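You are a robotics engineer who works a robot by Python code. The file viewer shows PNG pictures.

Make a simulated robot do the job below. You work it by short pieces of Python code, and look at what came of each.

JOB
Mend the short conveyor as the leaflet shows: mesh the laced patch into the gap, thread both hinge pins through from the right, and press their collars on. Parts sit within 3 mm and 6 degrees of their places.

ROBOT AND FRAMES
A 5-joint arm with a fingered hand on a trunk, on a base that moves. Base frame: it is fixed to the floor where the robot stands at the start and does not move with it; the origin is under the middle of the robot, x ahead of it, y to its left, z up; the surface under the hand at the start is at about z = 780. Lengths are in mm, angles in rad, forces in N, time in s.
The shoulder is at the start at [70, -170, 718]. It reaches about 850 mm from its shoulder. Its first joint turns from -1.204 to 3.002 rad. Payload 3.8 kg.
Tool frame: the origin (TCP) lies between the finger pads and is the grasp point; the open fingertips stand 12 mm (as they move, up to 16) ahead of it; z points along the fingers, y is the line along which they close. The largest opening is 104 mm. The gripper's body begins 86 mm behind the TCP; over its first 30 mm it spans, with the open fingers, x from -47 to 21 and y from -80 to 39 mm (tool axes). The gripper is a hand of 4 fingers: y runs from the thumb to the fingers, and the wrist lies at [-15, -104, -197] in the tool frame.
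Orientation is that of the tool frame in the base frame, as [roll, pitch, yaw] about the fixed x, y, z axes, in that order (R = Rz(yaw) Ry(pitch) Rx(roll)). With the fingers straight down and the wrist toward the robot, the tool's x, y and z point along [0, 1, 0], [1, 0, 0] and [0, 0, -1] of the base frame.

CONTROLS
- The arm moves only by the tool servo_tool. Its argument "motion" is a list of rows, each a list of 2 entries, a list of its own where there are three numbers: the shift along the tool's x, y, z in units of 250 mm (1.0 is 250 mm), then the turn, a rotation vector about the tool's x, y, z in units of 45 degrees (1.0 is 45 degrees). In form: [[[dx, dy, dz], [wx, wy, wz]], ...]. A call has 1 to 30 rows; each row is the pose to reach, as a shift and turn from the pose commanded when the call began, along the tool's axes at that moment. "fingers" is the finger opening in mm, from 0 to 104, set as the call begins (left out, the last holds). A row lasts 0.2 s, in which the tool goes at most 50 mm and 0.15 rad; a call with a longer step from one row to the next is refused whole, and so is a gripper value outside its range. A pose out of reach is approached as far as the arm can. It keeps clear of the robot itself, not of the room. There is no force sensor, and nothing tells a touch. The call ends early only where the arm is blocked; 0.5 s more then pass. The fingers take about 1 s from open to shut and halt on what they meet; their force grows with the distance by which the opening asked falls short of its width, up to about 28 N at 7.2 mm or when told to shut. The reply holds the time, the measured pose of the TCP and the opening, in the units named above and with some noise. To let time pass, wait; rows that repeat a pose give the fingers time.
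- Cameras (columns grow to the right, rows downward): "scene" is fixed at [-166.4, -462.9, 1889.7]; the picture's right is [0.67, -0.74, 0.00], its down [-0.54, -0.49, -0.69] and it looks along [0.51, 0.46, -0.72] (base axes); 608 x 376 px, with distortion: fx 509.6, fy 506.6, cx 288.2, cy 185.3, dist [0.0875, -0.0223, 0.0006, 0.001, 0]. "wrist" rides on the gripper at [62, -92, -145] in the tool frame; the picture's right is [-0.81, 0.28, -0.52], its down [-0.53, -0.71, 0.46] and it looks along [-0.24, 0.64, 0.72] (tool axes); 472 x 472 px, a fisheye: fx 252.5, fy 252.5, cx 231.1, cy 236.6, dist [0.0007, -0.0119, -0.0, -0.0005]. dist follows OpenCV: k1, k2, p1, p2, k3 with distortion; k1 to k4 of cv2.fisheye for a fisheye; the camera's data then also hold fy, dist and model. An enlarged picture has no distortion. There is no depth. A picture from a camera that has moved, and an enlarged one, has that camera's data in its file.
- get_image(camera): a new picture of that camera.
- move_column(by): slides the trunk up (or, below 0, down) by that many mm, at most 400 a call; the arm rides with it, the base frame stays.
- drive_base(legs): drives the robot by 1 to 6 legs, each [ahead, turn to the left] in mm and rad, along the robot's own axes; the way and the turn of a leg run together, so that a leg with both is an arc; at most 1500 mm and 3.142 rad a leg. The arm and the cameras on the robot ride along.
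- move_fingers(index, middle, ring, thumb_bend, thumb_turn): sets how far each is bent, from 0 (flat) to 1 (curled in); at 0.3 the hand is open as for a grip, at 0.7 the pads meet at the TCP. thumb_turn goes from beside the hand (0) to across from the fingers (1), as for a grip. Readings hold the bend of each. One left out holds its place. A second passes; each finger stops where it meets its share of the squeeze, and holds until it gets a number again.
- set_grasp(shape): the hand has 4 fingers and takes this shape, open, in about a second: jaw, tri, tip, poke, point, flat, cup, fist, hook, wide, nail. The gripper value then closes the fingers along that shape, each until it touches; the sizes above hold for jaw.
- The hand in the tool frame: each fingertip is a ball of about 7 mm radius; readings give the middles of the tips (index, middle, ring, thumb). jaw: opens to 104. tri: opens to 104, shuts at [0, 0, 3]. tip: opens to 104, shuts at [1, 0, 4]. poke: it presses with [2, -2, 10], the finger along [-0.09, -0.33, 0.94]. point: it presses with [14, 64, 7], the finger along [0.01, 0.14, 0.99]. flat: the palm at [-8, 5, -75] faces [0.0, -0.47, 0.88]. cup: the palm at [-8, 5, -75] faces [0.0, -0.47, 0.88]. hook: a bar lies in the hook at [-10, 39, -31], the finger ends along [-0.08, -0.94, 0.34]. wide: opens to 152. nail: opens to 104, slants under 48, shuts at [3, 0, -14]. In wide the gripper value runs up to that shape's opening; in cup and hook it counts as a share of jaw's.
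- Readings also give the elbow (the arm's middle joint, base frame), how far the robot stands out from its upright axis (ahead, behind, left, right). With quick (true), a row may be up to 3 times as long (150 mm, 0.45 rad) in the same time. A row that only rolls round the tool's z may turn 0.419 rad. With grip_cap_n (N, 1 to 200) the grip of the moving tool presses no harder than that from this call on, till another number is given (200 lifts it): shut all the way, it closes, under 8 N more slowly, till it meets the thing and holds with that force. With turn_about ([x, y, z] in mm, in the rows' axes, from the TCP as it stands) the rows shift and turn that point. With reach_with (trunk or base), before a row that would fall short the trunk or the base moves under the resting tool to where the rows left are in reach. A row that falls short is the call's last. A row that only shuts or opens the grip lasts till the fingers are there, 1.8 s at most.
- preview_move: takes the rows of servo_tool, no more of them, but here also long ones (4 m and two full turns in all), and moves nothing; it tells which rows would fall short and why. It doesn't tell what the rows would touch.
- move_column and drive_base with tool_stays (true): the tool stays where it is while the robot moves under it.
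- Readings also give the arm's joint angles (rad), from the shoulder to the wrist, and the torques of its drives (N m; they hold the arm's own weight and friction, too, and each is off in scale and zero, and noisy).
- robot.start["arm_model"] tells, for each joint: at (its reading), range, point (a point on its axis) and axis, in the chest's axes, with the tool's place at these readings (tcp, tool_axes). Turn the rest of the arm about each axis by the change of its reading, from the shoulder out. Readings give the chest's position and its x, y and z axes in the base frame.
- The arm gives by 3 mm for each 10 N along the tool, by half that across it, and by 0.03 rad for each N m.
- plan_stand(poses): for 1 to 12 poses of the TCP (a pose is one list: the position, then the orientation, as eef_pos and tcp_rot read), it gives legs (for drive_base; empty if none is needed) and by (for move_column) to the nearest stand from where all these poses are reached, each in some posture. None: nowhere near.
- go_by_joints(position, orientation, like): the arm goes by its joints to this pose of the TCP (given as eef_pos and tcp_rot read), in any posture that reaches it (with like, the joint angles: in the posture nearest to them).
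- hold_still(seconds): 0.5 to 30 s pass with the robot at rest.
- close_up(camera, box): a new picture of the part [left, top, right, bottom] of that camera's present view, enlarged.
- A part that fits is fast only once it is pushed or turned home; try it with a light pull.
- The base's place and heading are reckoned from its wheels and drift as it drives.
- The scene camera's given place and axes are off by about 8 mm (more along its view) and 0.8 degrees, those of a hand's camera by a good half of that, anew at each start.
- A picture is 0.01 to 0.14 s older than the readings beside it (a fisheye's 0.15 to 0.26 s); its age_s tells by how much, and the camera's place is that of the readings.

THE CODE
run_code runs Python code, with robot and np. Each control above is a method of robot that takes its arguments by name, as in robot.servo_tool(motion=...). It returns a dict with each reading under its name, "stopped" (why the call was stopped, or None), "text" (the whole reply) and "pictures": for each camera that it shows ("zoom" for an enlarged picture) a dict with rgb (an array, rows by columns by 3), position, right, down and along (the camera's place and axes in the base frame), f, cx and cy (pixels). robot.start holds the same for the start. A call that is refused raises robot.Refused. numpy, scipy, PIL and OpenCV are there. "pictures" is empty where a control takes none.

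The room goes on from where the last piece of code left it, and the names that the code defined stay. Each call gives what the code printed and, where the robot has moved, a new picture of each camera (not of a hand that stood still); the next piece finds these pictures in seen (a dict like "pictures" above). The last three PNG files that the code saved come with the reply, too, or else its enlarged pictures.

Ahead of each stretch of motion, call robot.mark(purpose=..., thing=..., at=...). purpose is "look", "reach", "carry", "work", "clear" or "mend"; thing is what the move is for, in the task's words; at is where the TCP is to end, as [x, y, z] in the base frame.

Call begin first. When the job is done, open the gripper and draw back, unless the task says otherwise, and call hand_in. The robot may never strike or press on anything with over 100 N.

Request:
begin()

```text
The code runs in /workdir/runs/start0.
time_s: 0.0
eef_pos: [589.0, -103.7, 980.2]
tcp_rot: [3.141, 0.001, 1.571]
finger_gap: 103.5
shape: jaw
bend: [0.3, 0.3, 0.3, 0.3, 0.97]
fingertips: [[6.2, 58.1, 3.2], [-11.1, 59.4, 3.8], [-28.5, 59.0, 0.5], [0.4, -59.1, 1.9]]
joint angles: [2.217, -0.084, 0.0, 0.421, 0.0, -1.99, 0.084]
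joint torques: [16.75, 2.22, 0.27, 5.67, 0.09, 0.62, -0.02]
elbow: [321.8, -141.9, 948.5]
trunk travel left (down, up): [-170.0, 770.0]
robot x, y, heading: [-1.3, 2.4, -0.005]
stands out: [665.0, 272.0, 309.0, 309.0]
chest position: [0.5, -1.1, 718.6]
chest axes: [[1.0, 0.0, 0.0], [0.0, 1.0, 0.0001], [0.0, -0.0001, 1.0]]
at 0 s; pictures: scene, wrist
```

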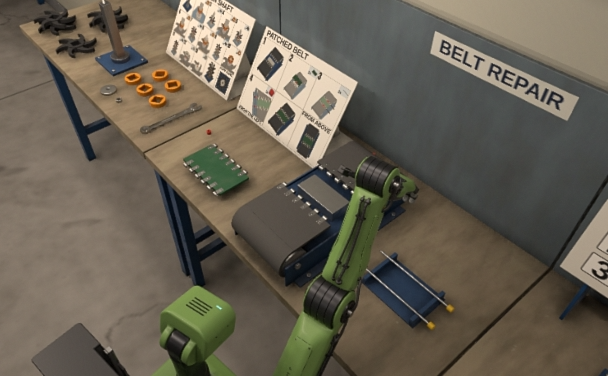

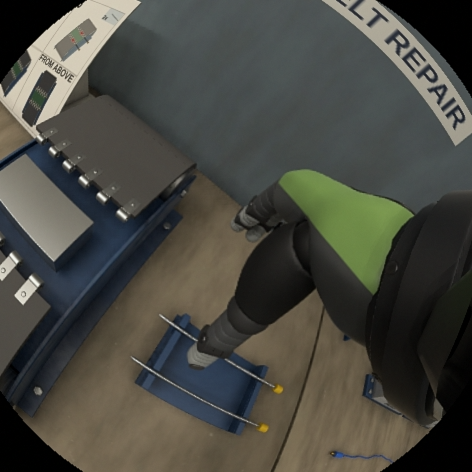

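```python
import json
from PIL import Image
print({k:(v if k not in('pictures','text') else None) for k,v in robot.start.items()})
def sv(p,name,scale=1):
    im=Image.fromarray(p['rgb'])
    if scale!=1: im=im.resize((int(im.width*scale),int(im.height*scale)),Image.LANCZOS)
    im.save(name)
r=robot.close_up(camera='scene',box=[230,20,370,170]); z=r['pictures']['zoom']; print({k:(v if k!='rgb' else v.shape) for k,v in z.items()}); sv(z,'a.png')
r=robot.close_up(camera='scene',box=[170,110,280,210]); sv(r['pictures']['zoom'],'b.png')
r=robot.close_up(camera='scene',box=[220,130,420,300]); sv(r['pictures']['zoom'],'c.png')
print(r['text'])
```

```text
{'stopped': None, 'text': None, 'time_s': 0.0, 'eef_pos': [589.0, -103.7, 980.2], 'tcp_rot': [3.141, 0.001, 1.571], 'finger_gap': 103.5, 'shape': 'jaw', 'bend': [0.3, 0.3, 0.3, 0.3, 0.97], 'fingertips': [[6.2, 58.1, 3.2], [-11.1, 59.4, 3.8], [-28.5, 59.0, 0.5], [0.4, -59.1, 1.9]], 'joint angles': [2.217, -0.084, 0.0, 0.421, 0.0, -1.99, 0.084], 'joint torques': [16.75, 2.22, 0.27, 5.67, 0.09, 0.62, -0.02], 'elbow': [321.8, -141.9, 948.5], 'trunk travel left (down, up)': [-170.0, 770.0], 'robot x, y, heading': [-1.3, 2.4, -0.005], 'stands out': [665.0, 272.0, 309.0, 309.0], 'chest position': [0.5, -1.1, 718.6], 'chest axes': [[1.0, 0.0, 0.0], [0.0, 1.0, 0.0001], [0.0, -0.0001, 1.0]], 'pictures': None, 'arm_model': {'at': [2.21604, -0.08465, 0.0, 0.41993, 0.0, -1.9902, 0.08447], 'range': [[-1.15192, 2.96706], [-0.40143, 2.56563], [0.0, 0.0], [0.03491, 2.51327], [0.0, 0.0], [-2.00713, 2.00713], [-3.00197, 3.00197]], 'point': [[70.0, -100.3, 0.1], [70.0, -169.5, 0.1], [151.1, -160.9, 61.1], [322.4, -140.8, 227.2], [392.0, -132.8, 292.0], [484.9, -117.9, 460.3], [518.0, -117.9, 416.4]], 'axis': [[0.0, -1.0, 0.0001], [0.6014, -0.0001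, -0.7989], [0.0, 0.0, 0.0], [0.0675, -0.9964, 0.0509], [0.0, 0.0, 0.0], [0.0675, -0.9964, 0.0509], [0.6018, 0.0, -0.7986]], 'slides': [False, False, False, False, False, False, False], 'tcp': [589.3, -102.9, 263.0], 'tool_axes': [[-0.0001, 1.0, -0.0001], [1.0, 0.0001, 0.0], [0.0, -0.0001, -1.0]]}}
{'position': array([-166.4, -462.9, 1889.7]), 'right': array([ 0.6726, -0.74  ,  0.    ]), 'down': array([-0.535 , -0.4863, -0.6908]), 'along': array([ 0.5112,  0.4647, -0.723 ]), 'f': 1287.1, 'cx': 274.3, 'cy': 416.3, 'age_s': 0.022, 'rgb': (378, 608, 3)}
2.22 times; it has an f, cx and cy of its own
at 0 s; pictures: a.png, b.png, c.png
```

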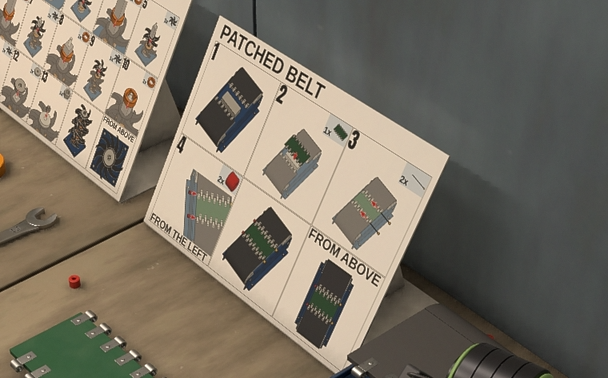

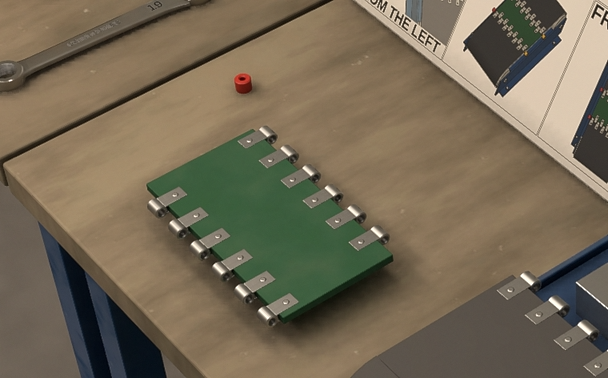

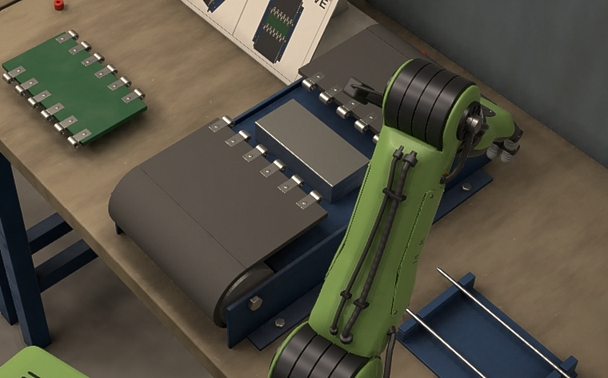

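```python
r=robot.close_up(camera='scene',box=[250,35,330,100]); sv(r['pictures']['zoom'],'a.png',1.6)
r=robot.close_up(camera='scene',box=[290,65,360,130]); sv(r['pictures']['zoom'],'b.png',1.6)
r=robot.close_up(camera='scene',box=[235,80,330,160]); sv(r['pictures']['zoom'],'c.png',1.6)
```

```text
at 0 s; pictures: a.png, b.png, c.png
```

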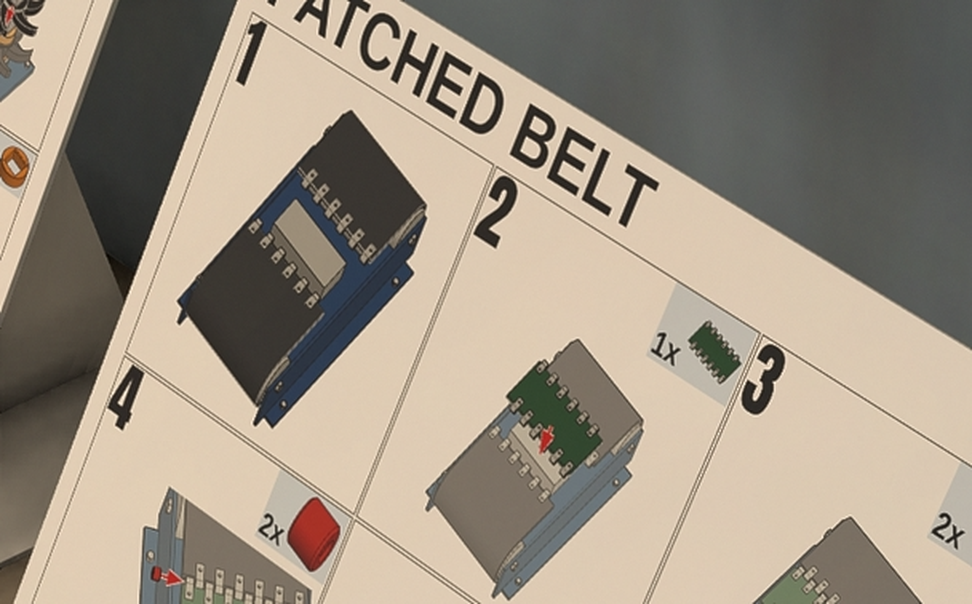

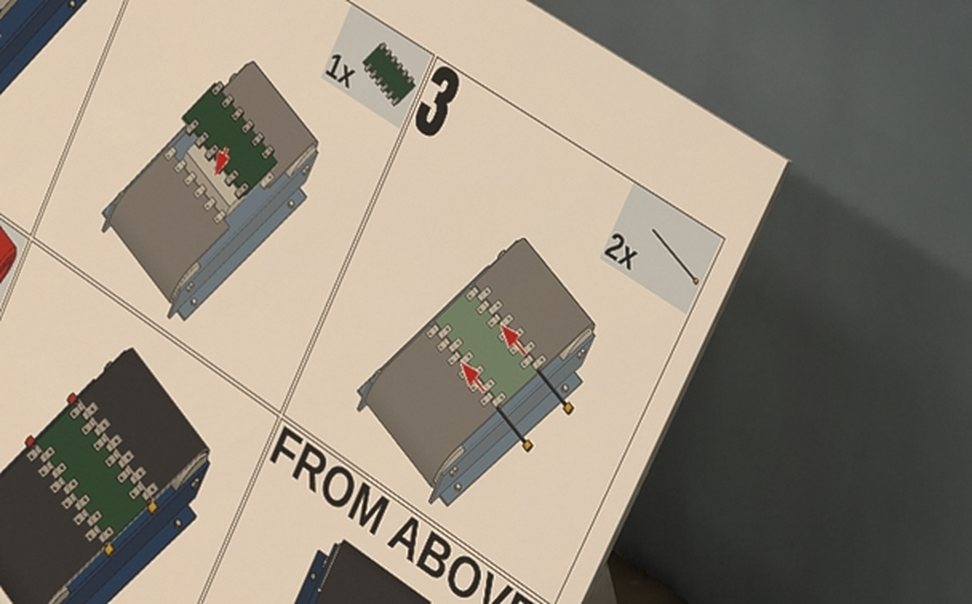

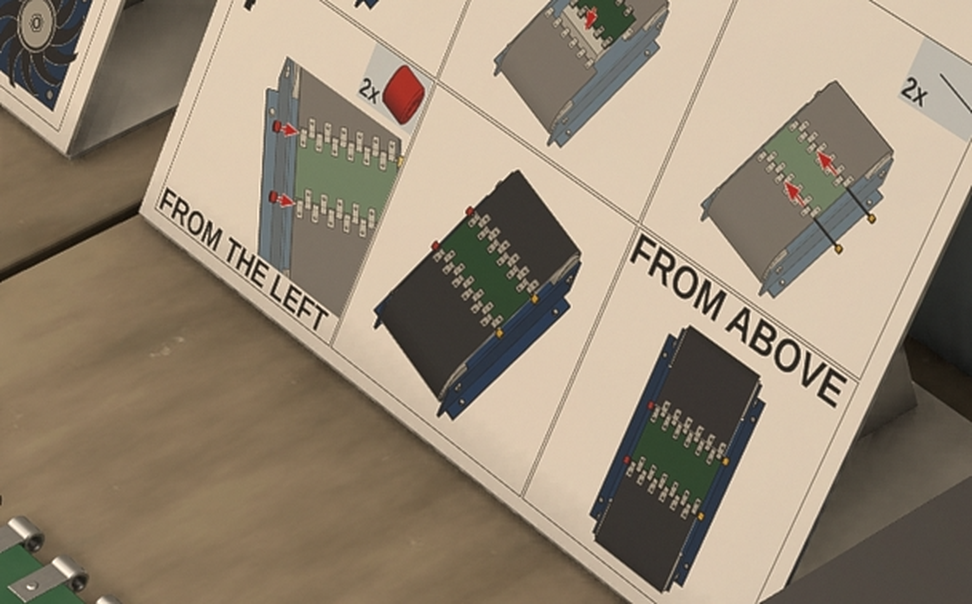

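```python
r=robot.close_up(camera='scene',box=[320,125,420,187]); sv(r['pictures']['zoom'],'a.png',1.6)
r=robot.close_up(camera='scene',box=[345,240,475,340]); sv(r['pictures']['zoom'],'b.png',1.6)
r=robot.close_up(camera='wrist',box=[0,60,260,320]); sv(r['pictures']['zoom'],'c.png',1.8)
```

```text
at 0 s; pictures: a.png, b.png, c.png
```

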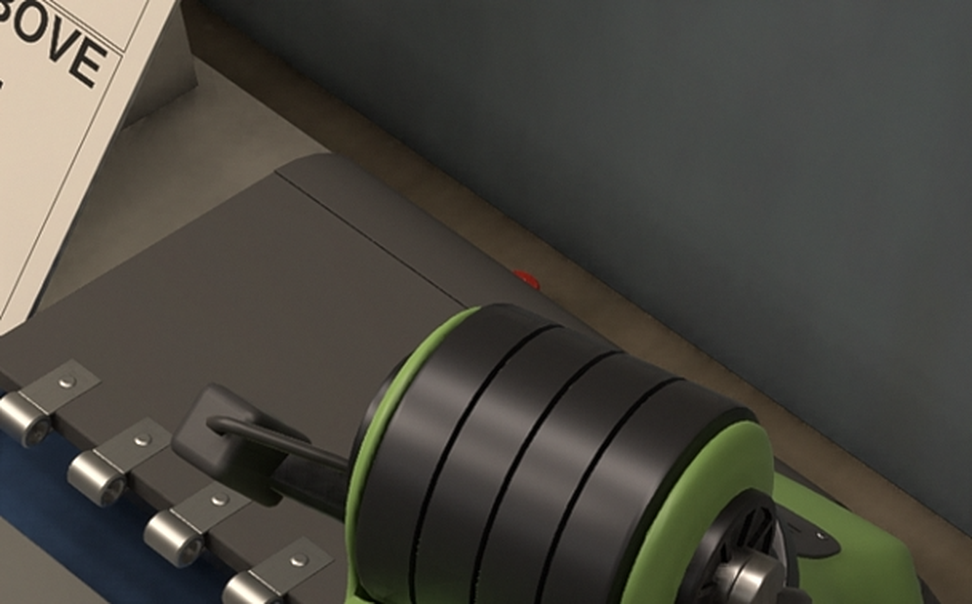

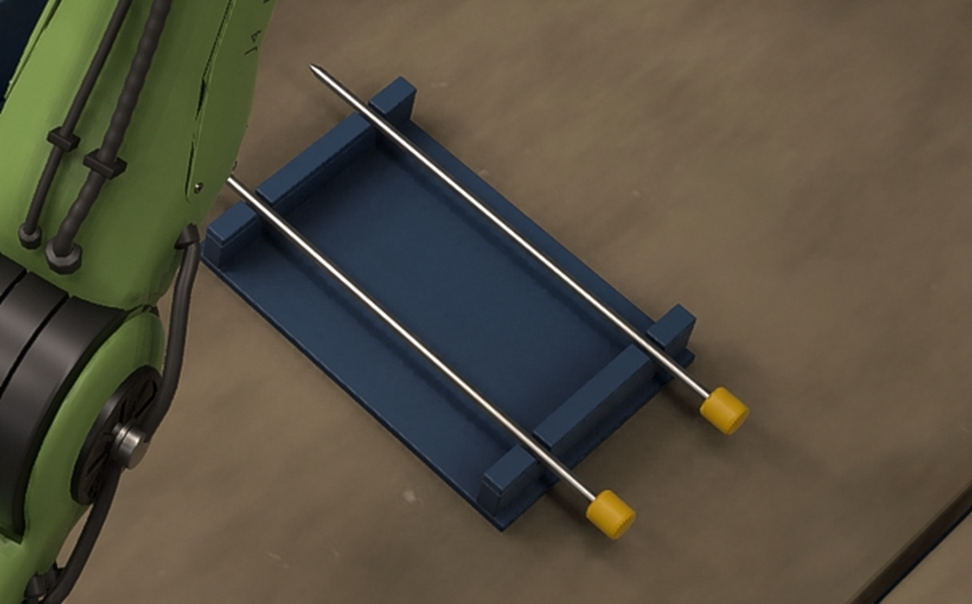

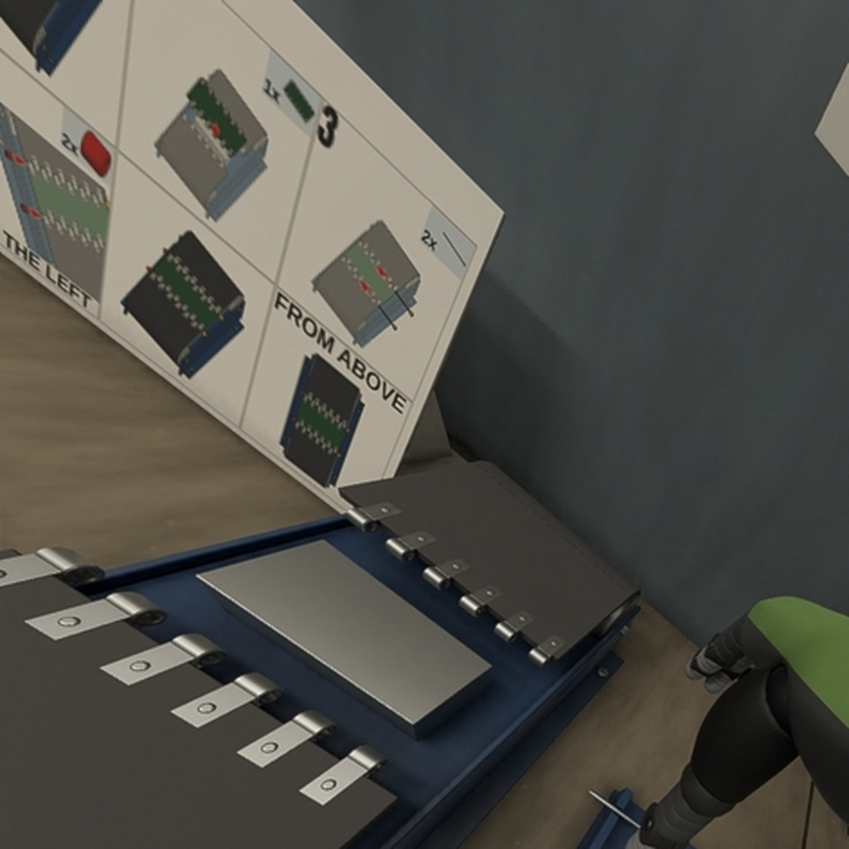

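```python
import cv2
from scipy.spatial.transform import Rotation as Rot
np.set_printoptions(precision=2,suppress=True,linewidth=150)
def ray(p,u,v):
    if 'dist' in p and p.get('dist') is not None:
        K=np.array([[p['f'],0,p['cx']],[0,p.get('fy',p['f']),p['cy']],[0,0,1.]])
        pt=np.array([[[u,v]]],float)
        if 'fish' in str(p.get('model')):
            x,y=cv2.fisheye.undistortPoints(pt,K,np.array(p['dist'],float))[0,0]
        else:
            x,y=cv2.undistortPoints(pt,K,np.array(p['dist'],float))[0,0]
    else:
        x=(u-p['cx'])/p['f']; y=(v-p['cy'])/p['f']
    d=np.array(p['right'])*x+np.array(p['down'])*y+np.array(p['along'])
    return np.array(p['position'],float),d/np.linalg.norm(d)
def onz(p,u,v,z):
    o,d=ray(p,u,v); return o+d*(z-o[2])/d[2]
def proj(p,X):
    X=np.atleast_2d(np.array(X,float))-np.array(p['position'])
    c=np.stack([X@np.array(p['right']),X@np.array(p['down']),X@np.array(p['along'])],1)
    if 'dist' in p and p.get('dist') is not None:
        K=np.array([[p['f'],0,p['cx']],[0,p.get('fy',p['f']),p['cy']],[0,0,1.]])
        if 'fish' in str(p.get('model')):
            return cv2.fisheye.projectPoints(c[None],np.zeros(3),np.zeros(3),K,np.array(p['dist'],float))[0][0]
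        return cv2.projectPoints(c,np.zeros(3),np.zeros(3),K,np.array(p['dist'],float))[0][:,0]
    return np.stack([c[:,0]/c[:,2]*p['f']+p['cx'],c[:,1]/c[:,2]*p['f']+p['cy']],1)
def tri(rays):
    A=np.zeros((3,3));b=np.zeros(3)
    for o,d in rays:
        M=np.eye(3)-np.outer(d,d);A+=M;b+=M@o
    X=np.linalg.solve(A,b)
    return X,[float(np.linalg.norm((np.eye(3)-np.outer(d,d))@(X-o))) for o,d in rays]
def zoom(cam,box):
    return robot.close_up(camera=cam,box=[int(b) for b in box])['pictures']['zoom']
def show(p,name,scale=1.6,pts=None,grid=False):
    im=cv2.resize(p['rgb'],None,fx=scale,fy=scale,interpolation=cv2.INTER_CUBIC)
    if pts is not None:
        for u,v in proj(p,pts):
            if np.isfinite(u) and abs(u)<1e4 and abs(v)<1e4:
                cv2.drawMarker(im,(int(round((u+.5)*scale-.5)),int(round((v+.5)*scale-.5))),(255,0,255),cv2.MARKER_CROSS,9,1)
    Image.fromarray(im).save(name)
S0=robot.start['pictures']['scene'];W0=robot.start['pictures']['wrist']
print({k:v for k,v in S0.items() if k!='rgb'});print({k:v for k,v in W0.items() if k!='rgb'})
Zs1=zoom('scene',[270,150,370,230]); show(Zs1,'a.png',2)
Zw1=zoom('wrist',[0,110,160,330]); show(Zw1,'b.png',2)
Zp=zoom('scene',[170,120,270,205]); show(Zp,'c.png',2)
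for z in (Zs1,Zw1,Zp): print({k:(v if k!='rgb' else v.shape) for k,v in z.items()})
```

```text
{'position': array([-166.4, -462.9, 1889.7]), 'right': array([ 0.67, -0.74,  0.  ]), 'down': array([-0.54, -0.49, -0.69]), 'along': array([ 0.51,  0.46, -0.72]), 'f': 509.6, 'cx': 288.2, 'cy': 185.3, 'fy': 506.6, 'dist': array([ 0.09, -0.02,  0.  ,  0.  ,  0.  ]), 'model': 'radial', 'age_s': 0.022}
{'position': array([ 496.9,  -40.2, 1125.2]), 'right': array([ 0.28, -0.81,  0.52]), 'down': array([-0.71, -0.53, -0.46]), 'along': array([ 0.65, -0.24, -0.72]), 'f': 252.5, 'cx': 231.1, 'cy': 236.6, 'fy': 252.5, 'dist': array([ 0.  , -0.01, -0.  , -0.  ]), 'model': 'fisheye', 'age_s': 0.178}
{'position': array([-166.4, -462.9, 1889.7]), 'right': array([ 0.67, -0.74,  0.  ]), 'down': array([-0.54, -0.49, -0.69]), 'along': array([ 0.51,  0.46, -0.72]), 'f': 2392.5, 'cx': 155.2, 'cy': 166.5, 'age_s': 0.022, 'rgb': (378, 608, 3)}
{'position': array([ 496.9,  -40.2, 1125.2]), 'right': array([ 0.28, -0.81,  0.52]), 'down': array([-0.71, -0.53, -0.46]), 'along': array([ 0.65, -0.24, -0.72]), 'f': 328.2, 'cx': 539.8, 'cy': 280.8, 'age_s': 0.178, 'rgb': (472, 472, 3)}
{'position': array([-166.4, -462.9, 1889.7]), 'right': array([ 0.67, -0.74,  0.  ]), 'down': array([-0.54, -0.49, -0.69]), 'along': array([ 0.51,  0.46, -0.72]), 'f': 2252.8, 'cx': 604.1, 'cy': 290.1, 'age_s': 0.022, 'rgb': (378, 608, 3)}
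at 0 s; pictures: a.png, b.png, c.png
```

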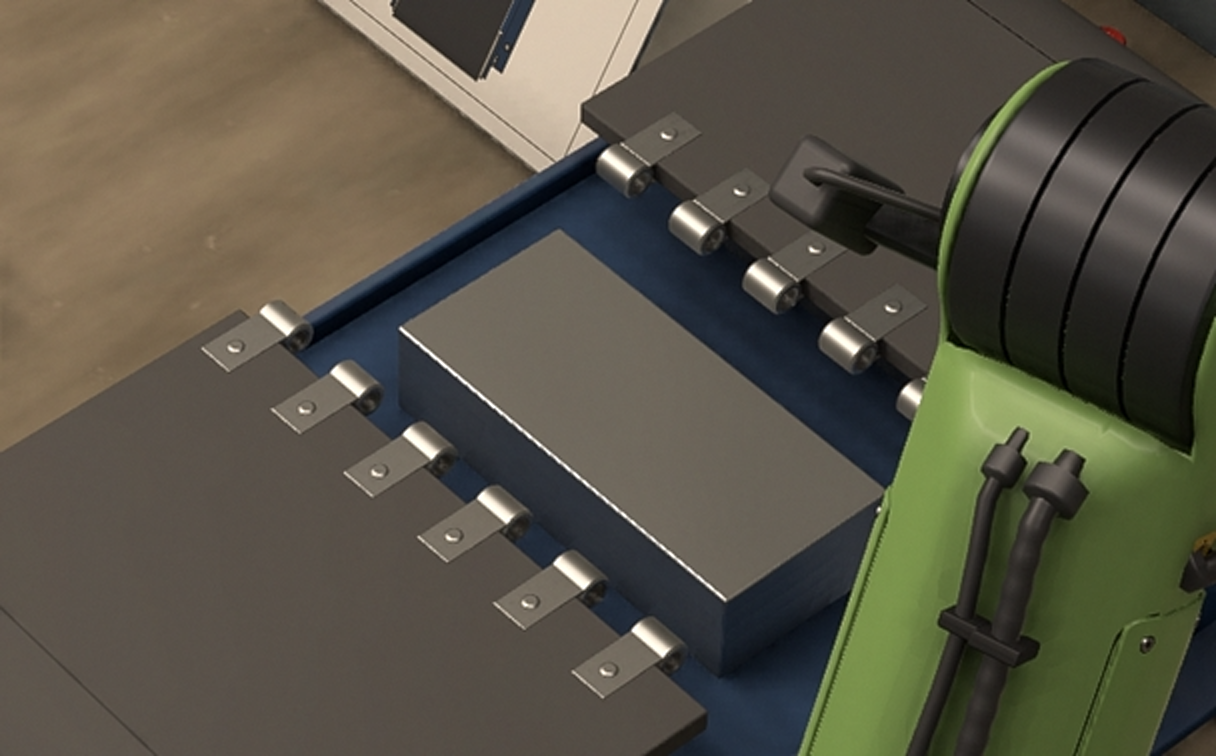

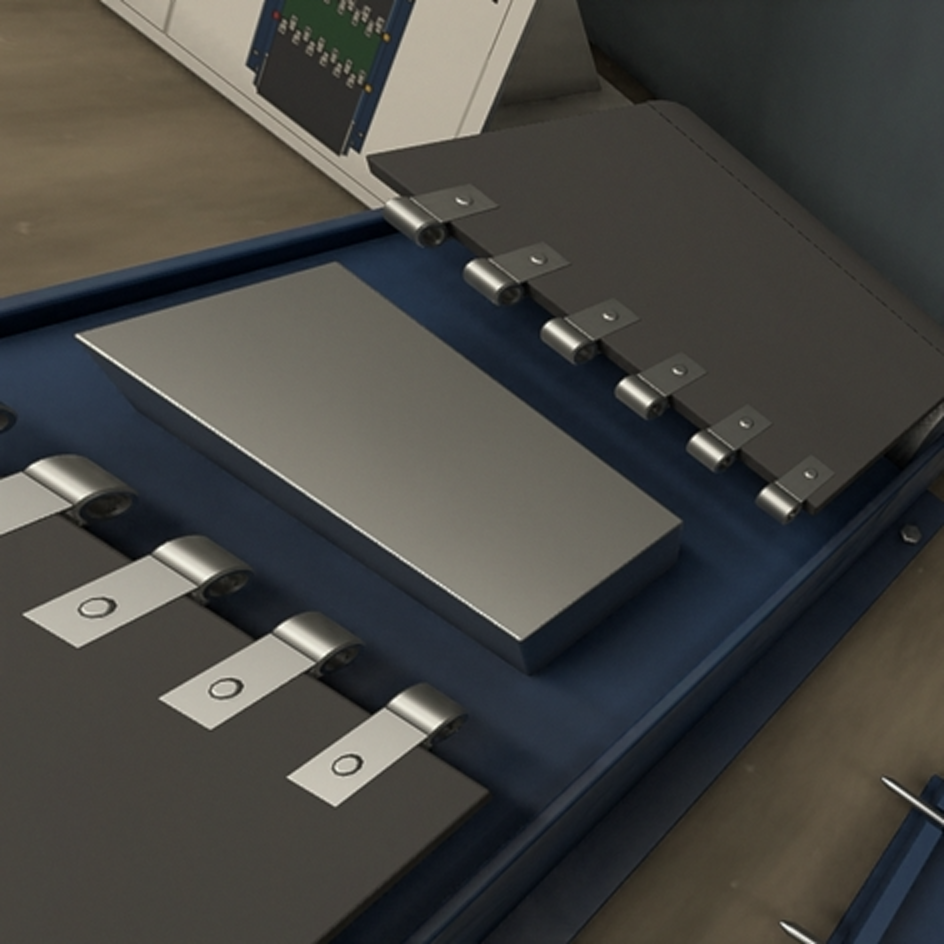

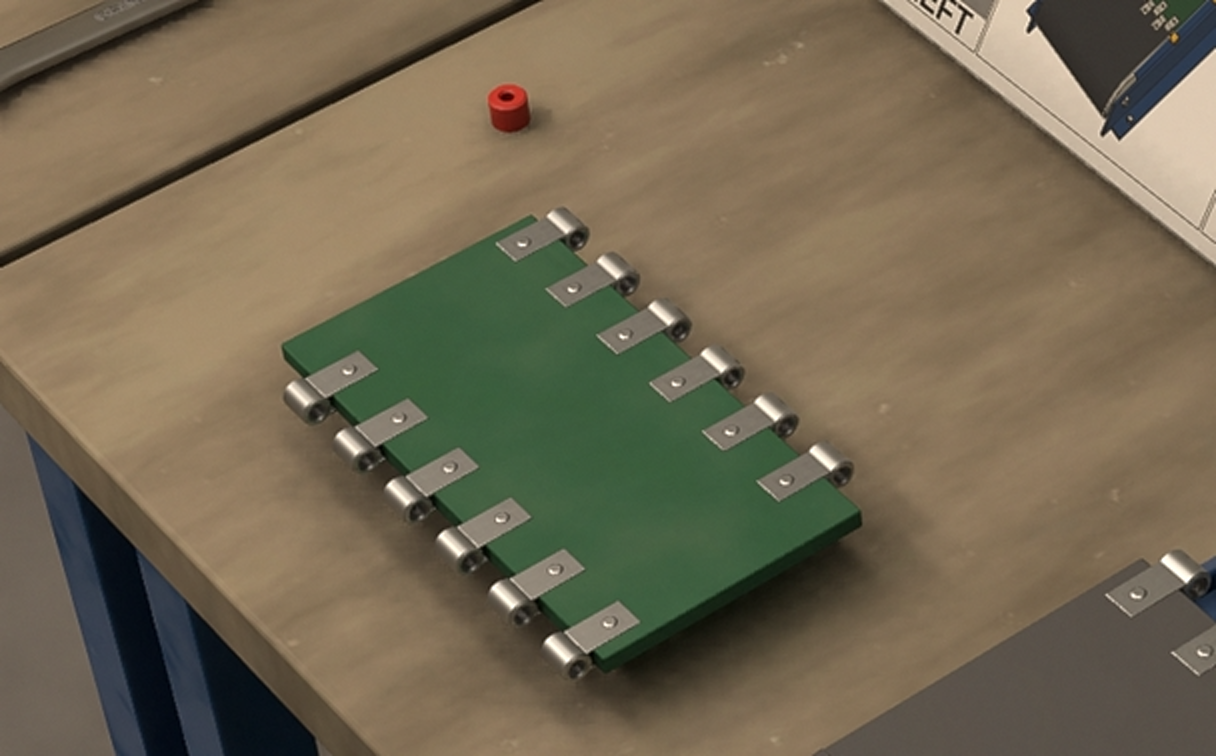

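```python
def R_(p,U,V,s): return ray(p,(U+.5)/s-.5,(V+.5)/s-.5)
def Z_(p,U,V,s,z): return onz(p,(U+.5)/s-.5,(V+.5)/s-.5,z)
pairs={'n4':((454,536),(97,607)),'n5':((530,602),(226,688)),'n6':((609,670),(347,764)),
'f1':((669,134),(465,201)),'f2':((741,191),(539,259)),'f3':((816,248),(611,316)),'f4':((893,307),(680,371)),
'sLN':((400,328),(77,336)),'sLF':((560,229),(337,263)),'sRF':((884,490),(682,522)),'sRN':((725,599),(521,641))}
for k,(a,b) in pairs.items():
    print(k,*tri([R_(Zs1,*a,2),R_(Zw1,*b,2)]))
print('collar1',Z_(Zp,508,96,2,792),Z_(Zp,510,122,2,780))
print('collar2',Z_(Zs1,1112,36,2,792))
for uv in [(283,345),(530,215),(861,513),(606,659)]: print(Z_(Zp,*uv,2,790),Z_(Zp,*uv,2,810))
Zr=zoom('scene',[345,240,475,340]); show(Zr,'a.png',2)
Zwr=zoom('wrist',[120,290,300,460]); show(Zwr,'b.png',2)
Zall=zoom('scene',[130,60,520,376]); show(Zall,'c.png',2)
```

```text
n4 [527.75 115.29 865.09] [2.98168927698162, 2.9816892769816388]
n5 [523.4   82.63 863.93] [1.907734687303164, 1.907734687303071]
n6 [518.55  48.97 864.4 ] [0.9958577283645595, 0.9958577283645301]
f1 [692.18 166.48 876.93] [5.2343800851179045, 5.234380085118043]
f2 [698.79 143.39 863.26] [5.183665865275753, 5.183665865276099]
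f3 [782.9  172.81 753.02] [3.289325056578753, 3.2893250565787078]
f4 [744.15 110.12 794.32] [3.1490321482981605, 3.149032148298231]
sLN [586.49 186.61 858.15] [4.45294436479761, 4.452944364797742]
sLF [652.99 178.87 856.44] [4.679928372446333, 4.679928372446009]
sRF [639.82  39.78 845.26] [2.545922004042071, 2.545922004042291]
sRN [569.78  46.35 851.37] [0.3790098421702956, 0.37900984217038297]
collar1 [619.04 606.73 792.  ] [618.03 606.49 780.  ]
collar2 [894.2  136.02 792.  ]
[475.62 565.26 790.  ] [463.94 546.56 810.  ]
[581.06 552.23 790.  ] [567.46 533.77 810.  ]
[554.78 353.62 790.  ] [541.66 338.77 810.  ]
[449.92 367.83 790.  ] [438.71 352.73 810.  ]
at 0 s; pictures: a.png, b.png, c.png
```

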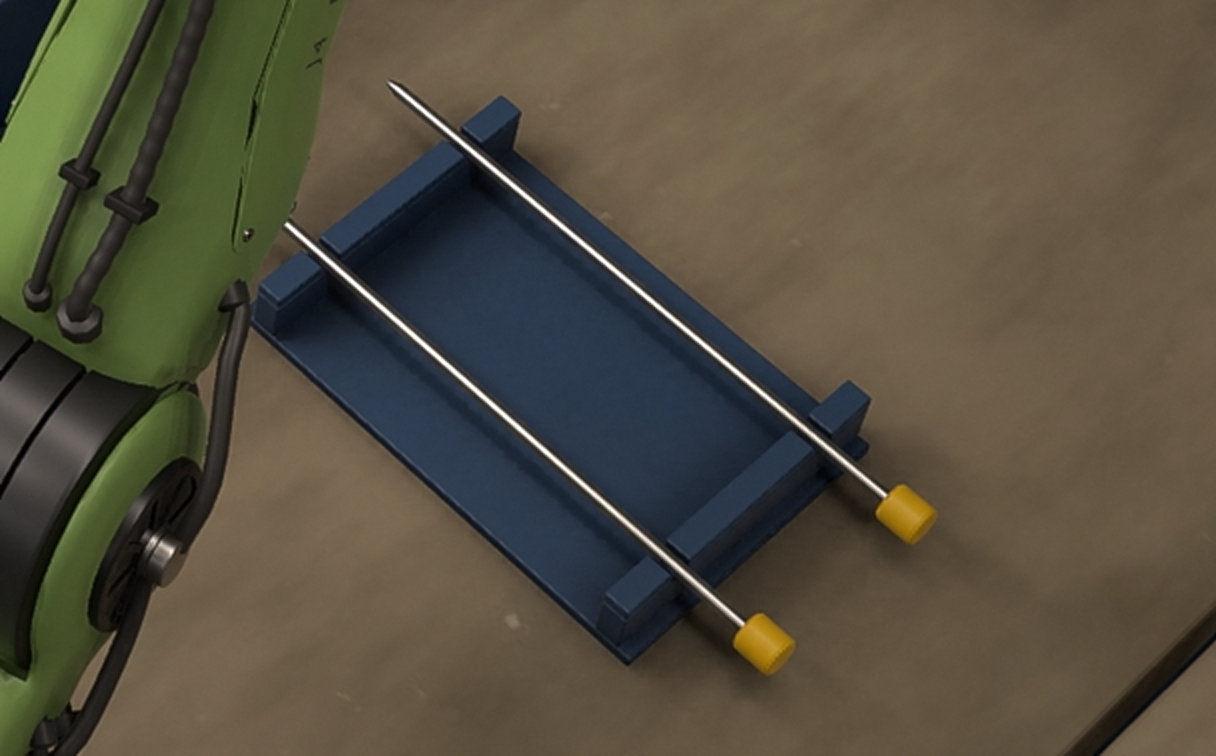

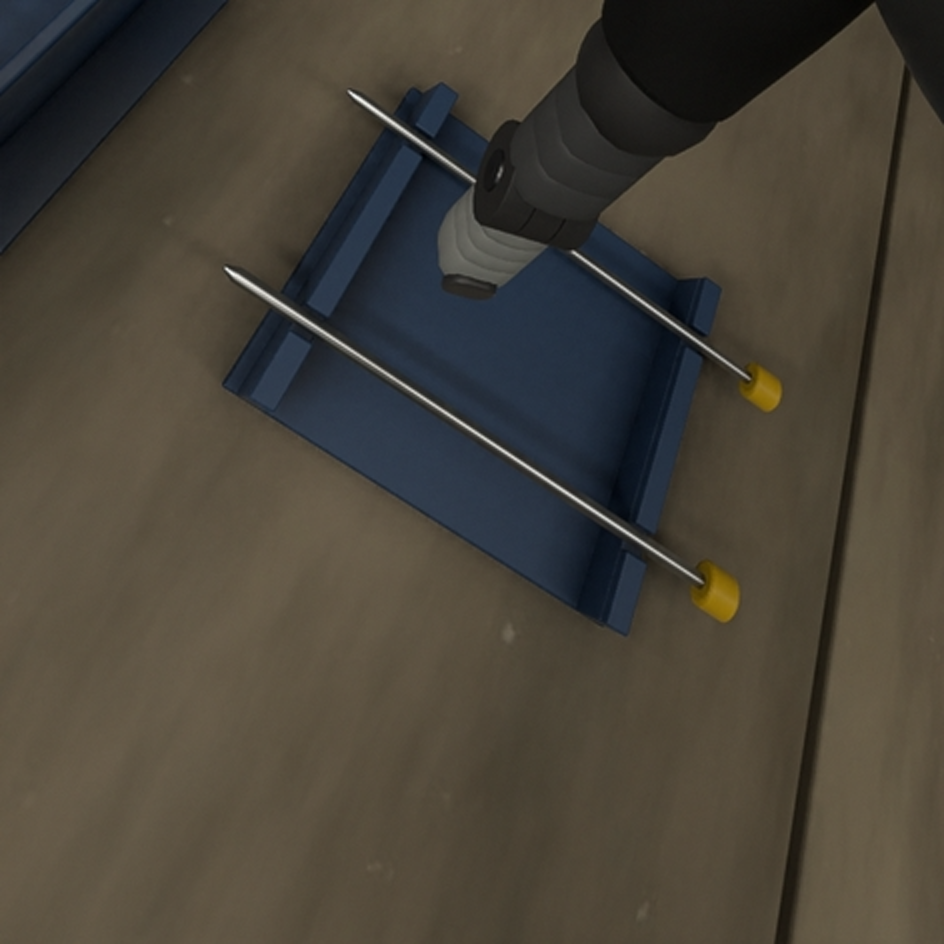

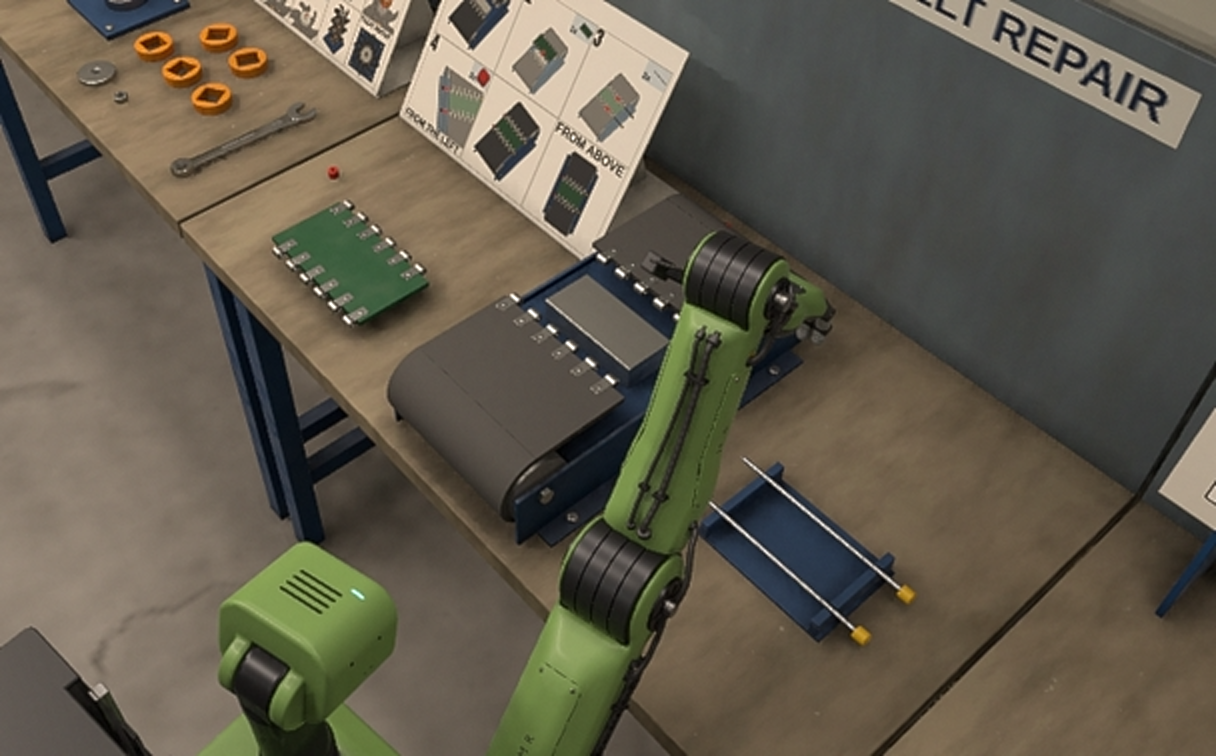

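```python
AM=robot.start['arm_model']
JI=[0,1,3,5,6]
q_at=np.array(AM['at'])[JI]; JP=np.array(AM['point'])[JI]; JA=np.array(AM['axis'])[JI]; JA/=np.linalg.norm(JA,axis=1)[:,None]
JR=np.array(AM['range'])[JI]
T0p=np.array(AM['tcp']); T0R=Rot.from_matrix(np.array(AM['tool_axes']).T).as_matrix()
def rodr(a,t):
    K=np.array([[0,-a[2],a[1]],[a[2],0,-a[0]],[-a[1],a[0],0]]);return np.eye(3)+np.sin(t)*K+(1-np.cos(t))*K@K
def Rz(t): return rodr(np.array([0,0,1.]),t)
def Ry(t): return rodr(np.array([0,1.,0]),t)
def Rx(t): return rodr(np.array([1.,0,0]),t)
def fk(q,h=718.6,base=(0,0,0),full=False):
    R=Rz(base[2]);t=np.array([base[0],base[1],h],float);pts=[];axs=[]
    for i in range(5):
        pts.append(R@JP[i]+t);axs.append(R@JA[i])
        Ri=rodr(JA[i],q[i]-q_at[i]); t=t+R@(JP[i]-Ri@JP[i]); R=R@Ri
    if full: return R@T0p+t,R@T0R,np.array(pts),np.array(axs)
    return R@T0p+t,R@T0R
print(fk(np.array(robot.start['joint angles'])[JI],full=True))
print('roll axis in tool',T0R.T@JA[4],'pt',T0R.T@(JP[4]-T0p),T0R.T@(JP[3]-T0p))
# table edges
for n,uv in dict(frontL=(182,225),front2=(545,620),front3=(685,755),backR=(1137,497),back2=(850,297),back3=(655,165),edgeR=(880,750),leafL=(402,118),leafR=(583,257),convFR=(553,545),convBR=(802,363),rail=(520,543)).items():
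    print(n,Z_(Zall,*uv,2,780))
for k,(a,b) in {'tipF':((389,82),(348,91)),'headF':((907,514),(761,388)),'headN':((765,644),(716,591)),'rackc':((629,663),(606,627)),'speck':((513,621),(508,632)),'rackpost':((850,380),(706,279))}.items():
    print(k,*tri([R_(Zr,*a,2),R_(Zwr,*b,2)]))
show(zoom('scene',[0,240,300,376]),'a.png',2)
show(zoom('wrist',[100,130,472,472]),'b.png',2)
```

```text
(array([ 589.07, -103.27,  982.43]), array([[-0.,  1.,  0.],
       [ 1.,  0.,  0.],
       [ 0.,  0., -1.]]), array([[  70.  , -100.3 ,  718.7 ],
       [  70.  , -169.5 ,  718.7 ],
       [ 322.2 , -141.02,  946.05],
       [ 484.23, -118.3 , 1179.49],
       [ 517.43, -118.3 , 1135.67]]), array([[ 0.  , -1.  ,  0.  ],
       [ 0.6 , -0.  , -0.8 ],
       [ 0.07, -1.  ,  0.05],
       [ 0.07, -1.  ,  0.05],
       [ 0.6 ,  0.  , -0.8 ]]))
roll axis in tool [0.  0.6 0.8] pt [ -15.01  -71.3  -153.4 ] [ -15.01 -104.4  -197.3 ]
frontL [415.44 682.28 780.  ]
front2 [304.67 -63.59 780.  ]
front3 [ 288.32 -251.51  780.  ]
backR [ 849.01 -442.08  780.  ]
back2 [899.86 -48.91 780.  ]
back3 [937.9  291.71 780.  ]
edgeR [ 413.99 -382.73  780.  ]
leafL [772.8  631.77 780.  ]
leafR [728.74 246.63 780.  ]
convFR [375.83 -11.73 780.  ]
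convBR [766.48 -65.17 780.  ]
rail [354.24  15.67 780.  ]
tipF [603.59 -95.96 784.14] [2.1940060776473405, 2.1940060776475256]
headF [ 568.86 -320.19  792.27] [1.7131537132640478, 1.7131537132640973]
headN [ 498.75 -310.82  791.45] [1.5684741253377756, 1.568474125337653]
rackc [ 477.37 -279.49  769.31] [1.729914819758611, 1.729914819758705]
speck [ 467.38 -242.6   763.77] [1.128495358254989, 1.1284953582549506]
rackpost [ 599.45 -280.89  793.2 ] [1.5616342654763988, 1.5616342654763566]
at 0 s; pictures: a.png, b.png
```

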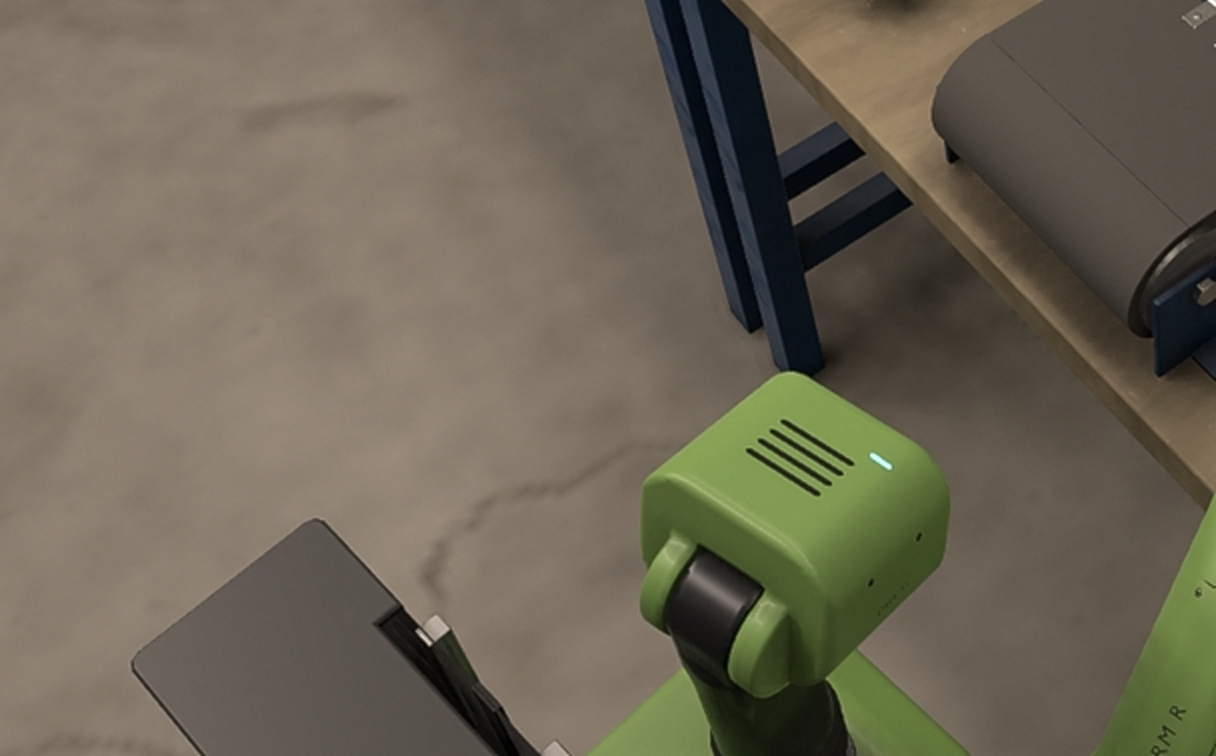

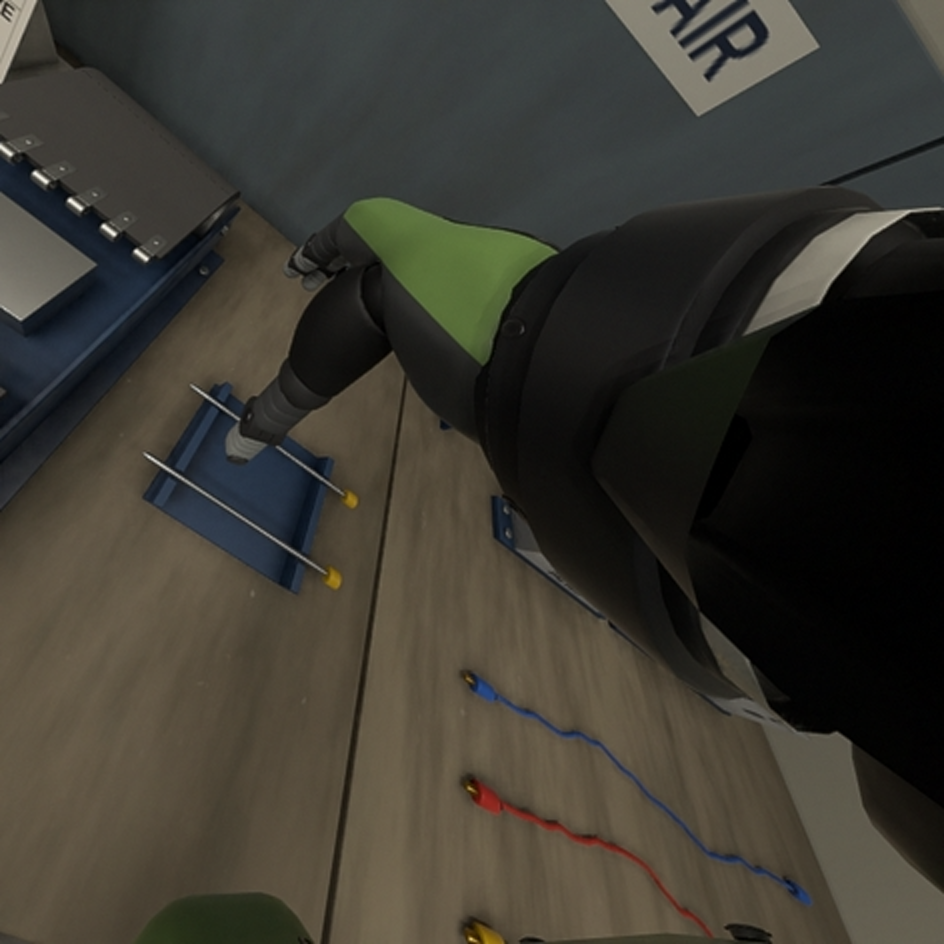

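```python
for m in ([[[0,0,0.1*i],[0,0,0]] for i in range(1,8)], [[[0.1*i,0,0],[0,0,0]] for i in range(1,10)], [[[0,0,0],[0,0,0.1*i]] for i in range(1,8)],[[[0,-0.1*i,0],[0,0,0]] for i in range(1,8)]):
    r=robot.preview_move(motion=m); print({k:v for k,v in r.items() if k not in('pictures',)}); print()
TH=np.radians(-7.8)
def t2b(p): return Rz(TH)@np.array(p,float)
def b2t(p): return Rz(-TH)@np.array(p,float)
RD=np.array([[0,1,0],[1,0,0],[0,0,-1.]])
def pose_arg(p,Rt): return [*map(float,t2b(p)),*map(float,Rot.from_matrix(Rz(TH)@Rt).as_euler('xyz'))]
for ps in ([pose_arg([437,509,815],RD)],[pose_arg([591,195,875],RD)],[pose_arg([437,509,815],RD),pose_arg([591,195,875],RD)]):
    try:
        r=robot.plan_stand(poses=ps); print({k:v for k,v in r.items() if k!='pictures'})
    except Exception as e: print(e)
```

```text
{'stopped': None, 'text': 'would fall short: row 1, 2, 3, 4, 5, 6, 7 (row 1: joint 4 at its end (1 is at the shoulder); short by 21.0 mm and 0.0 rad; no clear posture reaches the last pose from here; with reach_with the robot looks for a place from which the rows are in reach)\nfingertips at the last pose, as now bent (base frame): [[647.0, -97.0, 803.0], [648.0, -114.0, 802.0], [648.0, -131.0, 806.0], [530.0, -103.0, 804.0]]', 'would fall short': 'row 1, 2, 3, 4, 5, 6, 7 (row 1: joint 4 at its end (1 is at the shoulder); short by 21.0 mm and 0.0 rad; no clear posture reaches the last pose from here; with reach_with the robot looks for a place from which the rows are in reach)', 'fingertips at the last pose, as now bent (base frame)': [[647.0, -97.0, 803.0], [648.0, -114.0, 802.0], [648.0, -131.0, 806.0], [530.0, -103.0, 804.0]]}

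{'stopped': None, 'text': 'would fall short: row 2, 3, 4, 5, 6, 7, 8, 9 (row 2: the arm is stretched; short by 13.0 mm and 0.0 rad; no clear posture reaches the last pose from here; with reach_with the robot looks for a place from which the rows are in reach)\nfingertips at the last pose, as now bent (base frame): [[647.0, 128.0, 978.0], [648.0, 111.0, 977.0], [648.0, 94.0, 981.0], [530.0, 122.0, 979.0]]', 'would fall short': 'row 2, 3, 4, 5, 6, 7, 8, 9 (row 2: the arm is stretched; short by 13.0 mm and 0.0 rad; no clear posture reaches the last pose from here; with reach_with the robot looks for a place from which the rows are in reach)', 'fingertips at the last pose, as now bent (base frame)': [[647.0, 128.0, 978.0], [648.0, 111.0, 977.0], [648.0, 94.0, 981.0], [530.0, 122.0, 979.0]]}

{'stopped': None, 'text': 'would fall short: row 2, 3, 4, 5, 6, 7 (row 2: joint 3 at its end (1 is at the shoulder); short by 2.0 mm and 0.105 rad; no clear posture reaches the last pose from here; with reach_with the robot looks for a place from which the rows are in reach)\nfingertips at the last pose, as now bent (base frame): [[642.0, -128.0, 978.0], [634.0, -143.0, 977.0], [625.0, -158.0, 981.0], [539.0, -72.0, 979.0]]', 'would fall short': 'row 2, 3, 4, 5, 6, 7 (row 2: joint 3 at its end (1 is at the shoulder); short by 2.0 mm and 0.105 rad; no clear posture reaches the last pose from here; with reach_with the robot looks for a place from which the rows are in reach)', 'fingertips at the last pose, as now bent (base frame)': [[642.0, -128.0, 978.0], [634.0, -143.0, 977.0], [625.0, -158.0, 981.0], [539.0, -72.0, 979.0]]}

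{'stopped': None, 'text': 'would fall short: row 1, 2, 3, 4, 5, 6, 7 (row 1: joint 4 at its end (1 is at the shoulder); short by 22.0 mm and 0.0 rad; no clear posture reaches the last pose from here; with reach_with the robot looks for a place from which the rows are in reach)\nfingertips at the last pose, as now bent (base frame): [[472.0, -97.0, 978.0], [473.0, -114.0, 977.0], [473.0, -131.0, 981.0], [355.0, -103.0, 979.0]]', 'would fall short': 'row 1, 2, 3, 4, 5, 6, 7 (row 1: joint 4 at its end (1 is at the shoulder); short by 22.0 mm and 0.0 rad; no clear posture reaches the last pose from here; with reach_with the robot looks for a place from which the rows are in reach)', 'fingertips at the last pose, as now bent (base frame)': [[472.0, -97.0, 978.0], [473.0, -114.0, 977.0], [473.0, -131.0, 981.0], [355.0, -103.0, 979.0]]}

{'stopped': None, 'text': 'legs: None\nby: None', 'legs': None, 'by': None}
{'stopped': None, 'text': 'legs: [[0.0, -1.25], [-237.2, 0.0], [0.0, 1.511]]\nby: 300.0', 'legs': [[0.0, -1.25], [-237.2, 0.0], [0.0, 1.511]], 'by': 300.0}
{'stopped': None, 'text': 'legs: None\nby: None', 'legs': None, 'by': None}
at 0 s; pictures: scene, wrist
```

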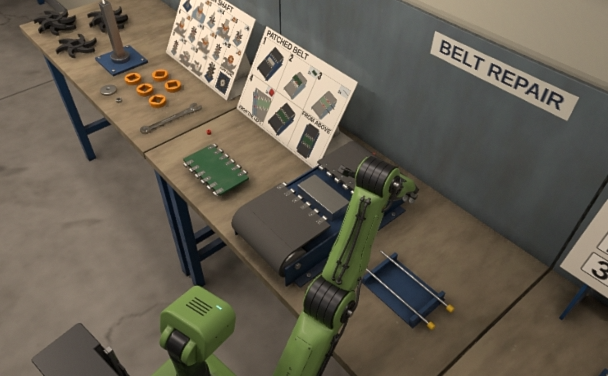

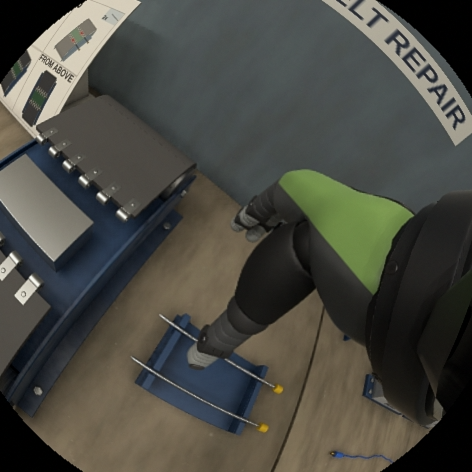

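```python
SH=JP[1].copy()
_a2=JA[1]; _n=JA[2]; _f=-_a2; _u=np.cross(_f,_n); 
if _u@(JP[2]-SH)<0: _u=-_u
A1=(JP[2]-SH)@_u; B1=(JP[2]-SH)@_f; _d=JP[3]-JP[2]; L2=np.hypot(_d@_u,_d@_f); O4=np.arctan2(_d@_f,_d@_u)-q_at[2]
L1=np.hypot(A1,B1); O1=np.arctan2(B1,A1)
WT=T0R.T@(JP[3]-T0p); HT=T0R.T@JA[4]
print(A1,B1,L2,O4,WT,HT)
RB=Rz(-TH)  # base->table
def armik(W,flip=False):
    d=W-SH; D=np.linalg.norm(d); c=(D*D-L1*L1-L2*L2)/(2*L1*L2)
    if abs(c)>1: return None
    q4=np.arccos(c)+O1-O4
    A=A1+L2*np.cos(q4+O4);B=B1+L2*np.sin(q4+O4)
    s=-d[1]/A
    if abs(s)>1: return None
    q2=np.arcsin(s)
    if flip: q2=np.pi-q2
    e=np.arctan2(d[2],d[0])-np.arctan2(B,A*np.cos(q2))
    q1=(e+np.pi/2+np.pi/2)%(2*np.pi)-np.pi/2
    u0=np.array([np.cos(e),0,np.sin(e)]);f0=np.array([-np.sin(e),0,np.cos(e)]);y=np.array([0,1.,0])
    u=np.cos(q2)*u0-np.sin(q2)*y; n=-np.cos(q2)*y-np.sin(q2)*u0
    return q1,q2,q4,u,f0,n
def ik5(p,R,h,base,flip=False):
    """p,R in the same frame as base=(x,y,heading). returns q, residual angle (h.n)"""
    Rb=Rz(base[2]); pc=Rb.T@(np.array(p,float)-np.array([base[0],base[1],h])); Rc=Rb.T@R
    s=armik(pc+Rc@WT,flip)
    if s is None: return None,np.nan
    q1,q2,q4,u,f0,n=s; hv=Rc@HT
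    res=np.arcsin(np.clip(hv@n,-1,1))
    q6=np.arctan2(hv@f0,hv@u)-q4; q6=(q6+np.pi)%(2*np.pi)-np.pi
    xt=Rc[:,0]; m=np.cross(hv,-n)
    q7=np.arctan2(xt@m,xt@(-n))
    return np.array([q1,q2,q4,q6,q7]),res
for _ in range(4):
    q=np.array([np.random.uniform(0,2.5),np.random.uniform(-.3,1.2),np.random.uniform(.4,2),np.random.uniform(-1.9,1.9),np.random.uniform(-2.5,2.5)])
    p,R=fk(q,900,(10,20,.3)); print(q,ik5(p,R,900,(10,20,.3)))
```

```text
339.4484947476834 29.640838526473633 285.07239358734125 -0.10425972122477672 [ -15.01 -104.4  -197.3 ] [0.  0.6 0.8]
[ 2.13 -0.05  0.72  1.33  0.85] (array([ 2.13, -0.05,  0.72,  1.33,  0.85]), np.float64(-0.00010220334001688098))
[ 1.66  0.34  1.4  -0.66 -1.13] (array([ 1.66,  0.34,  1.4 , -0.66, -1.13]), np.float64(-9.629548652326433e-05))
[ 1.43  0.66  1.79 -1.48  1.92] (array([ 1.43,  0.66,  1.79, -1.48,  1.92]), np.float64(6.425485053514362e-05))
[ 0.39  0.45  1.65 -0.65  1.67] (array([ 0.39,  0.45,  1.65, -0.65,  1.67]), np.float64(-5.281608012315019e-05))
at 0 s; pictures: none, as the robot has not moved
```

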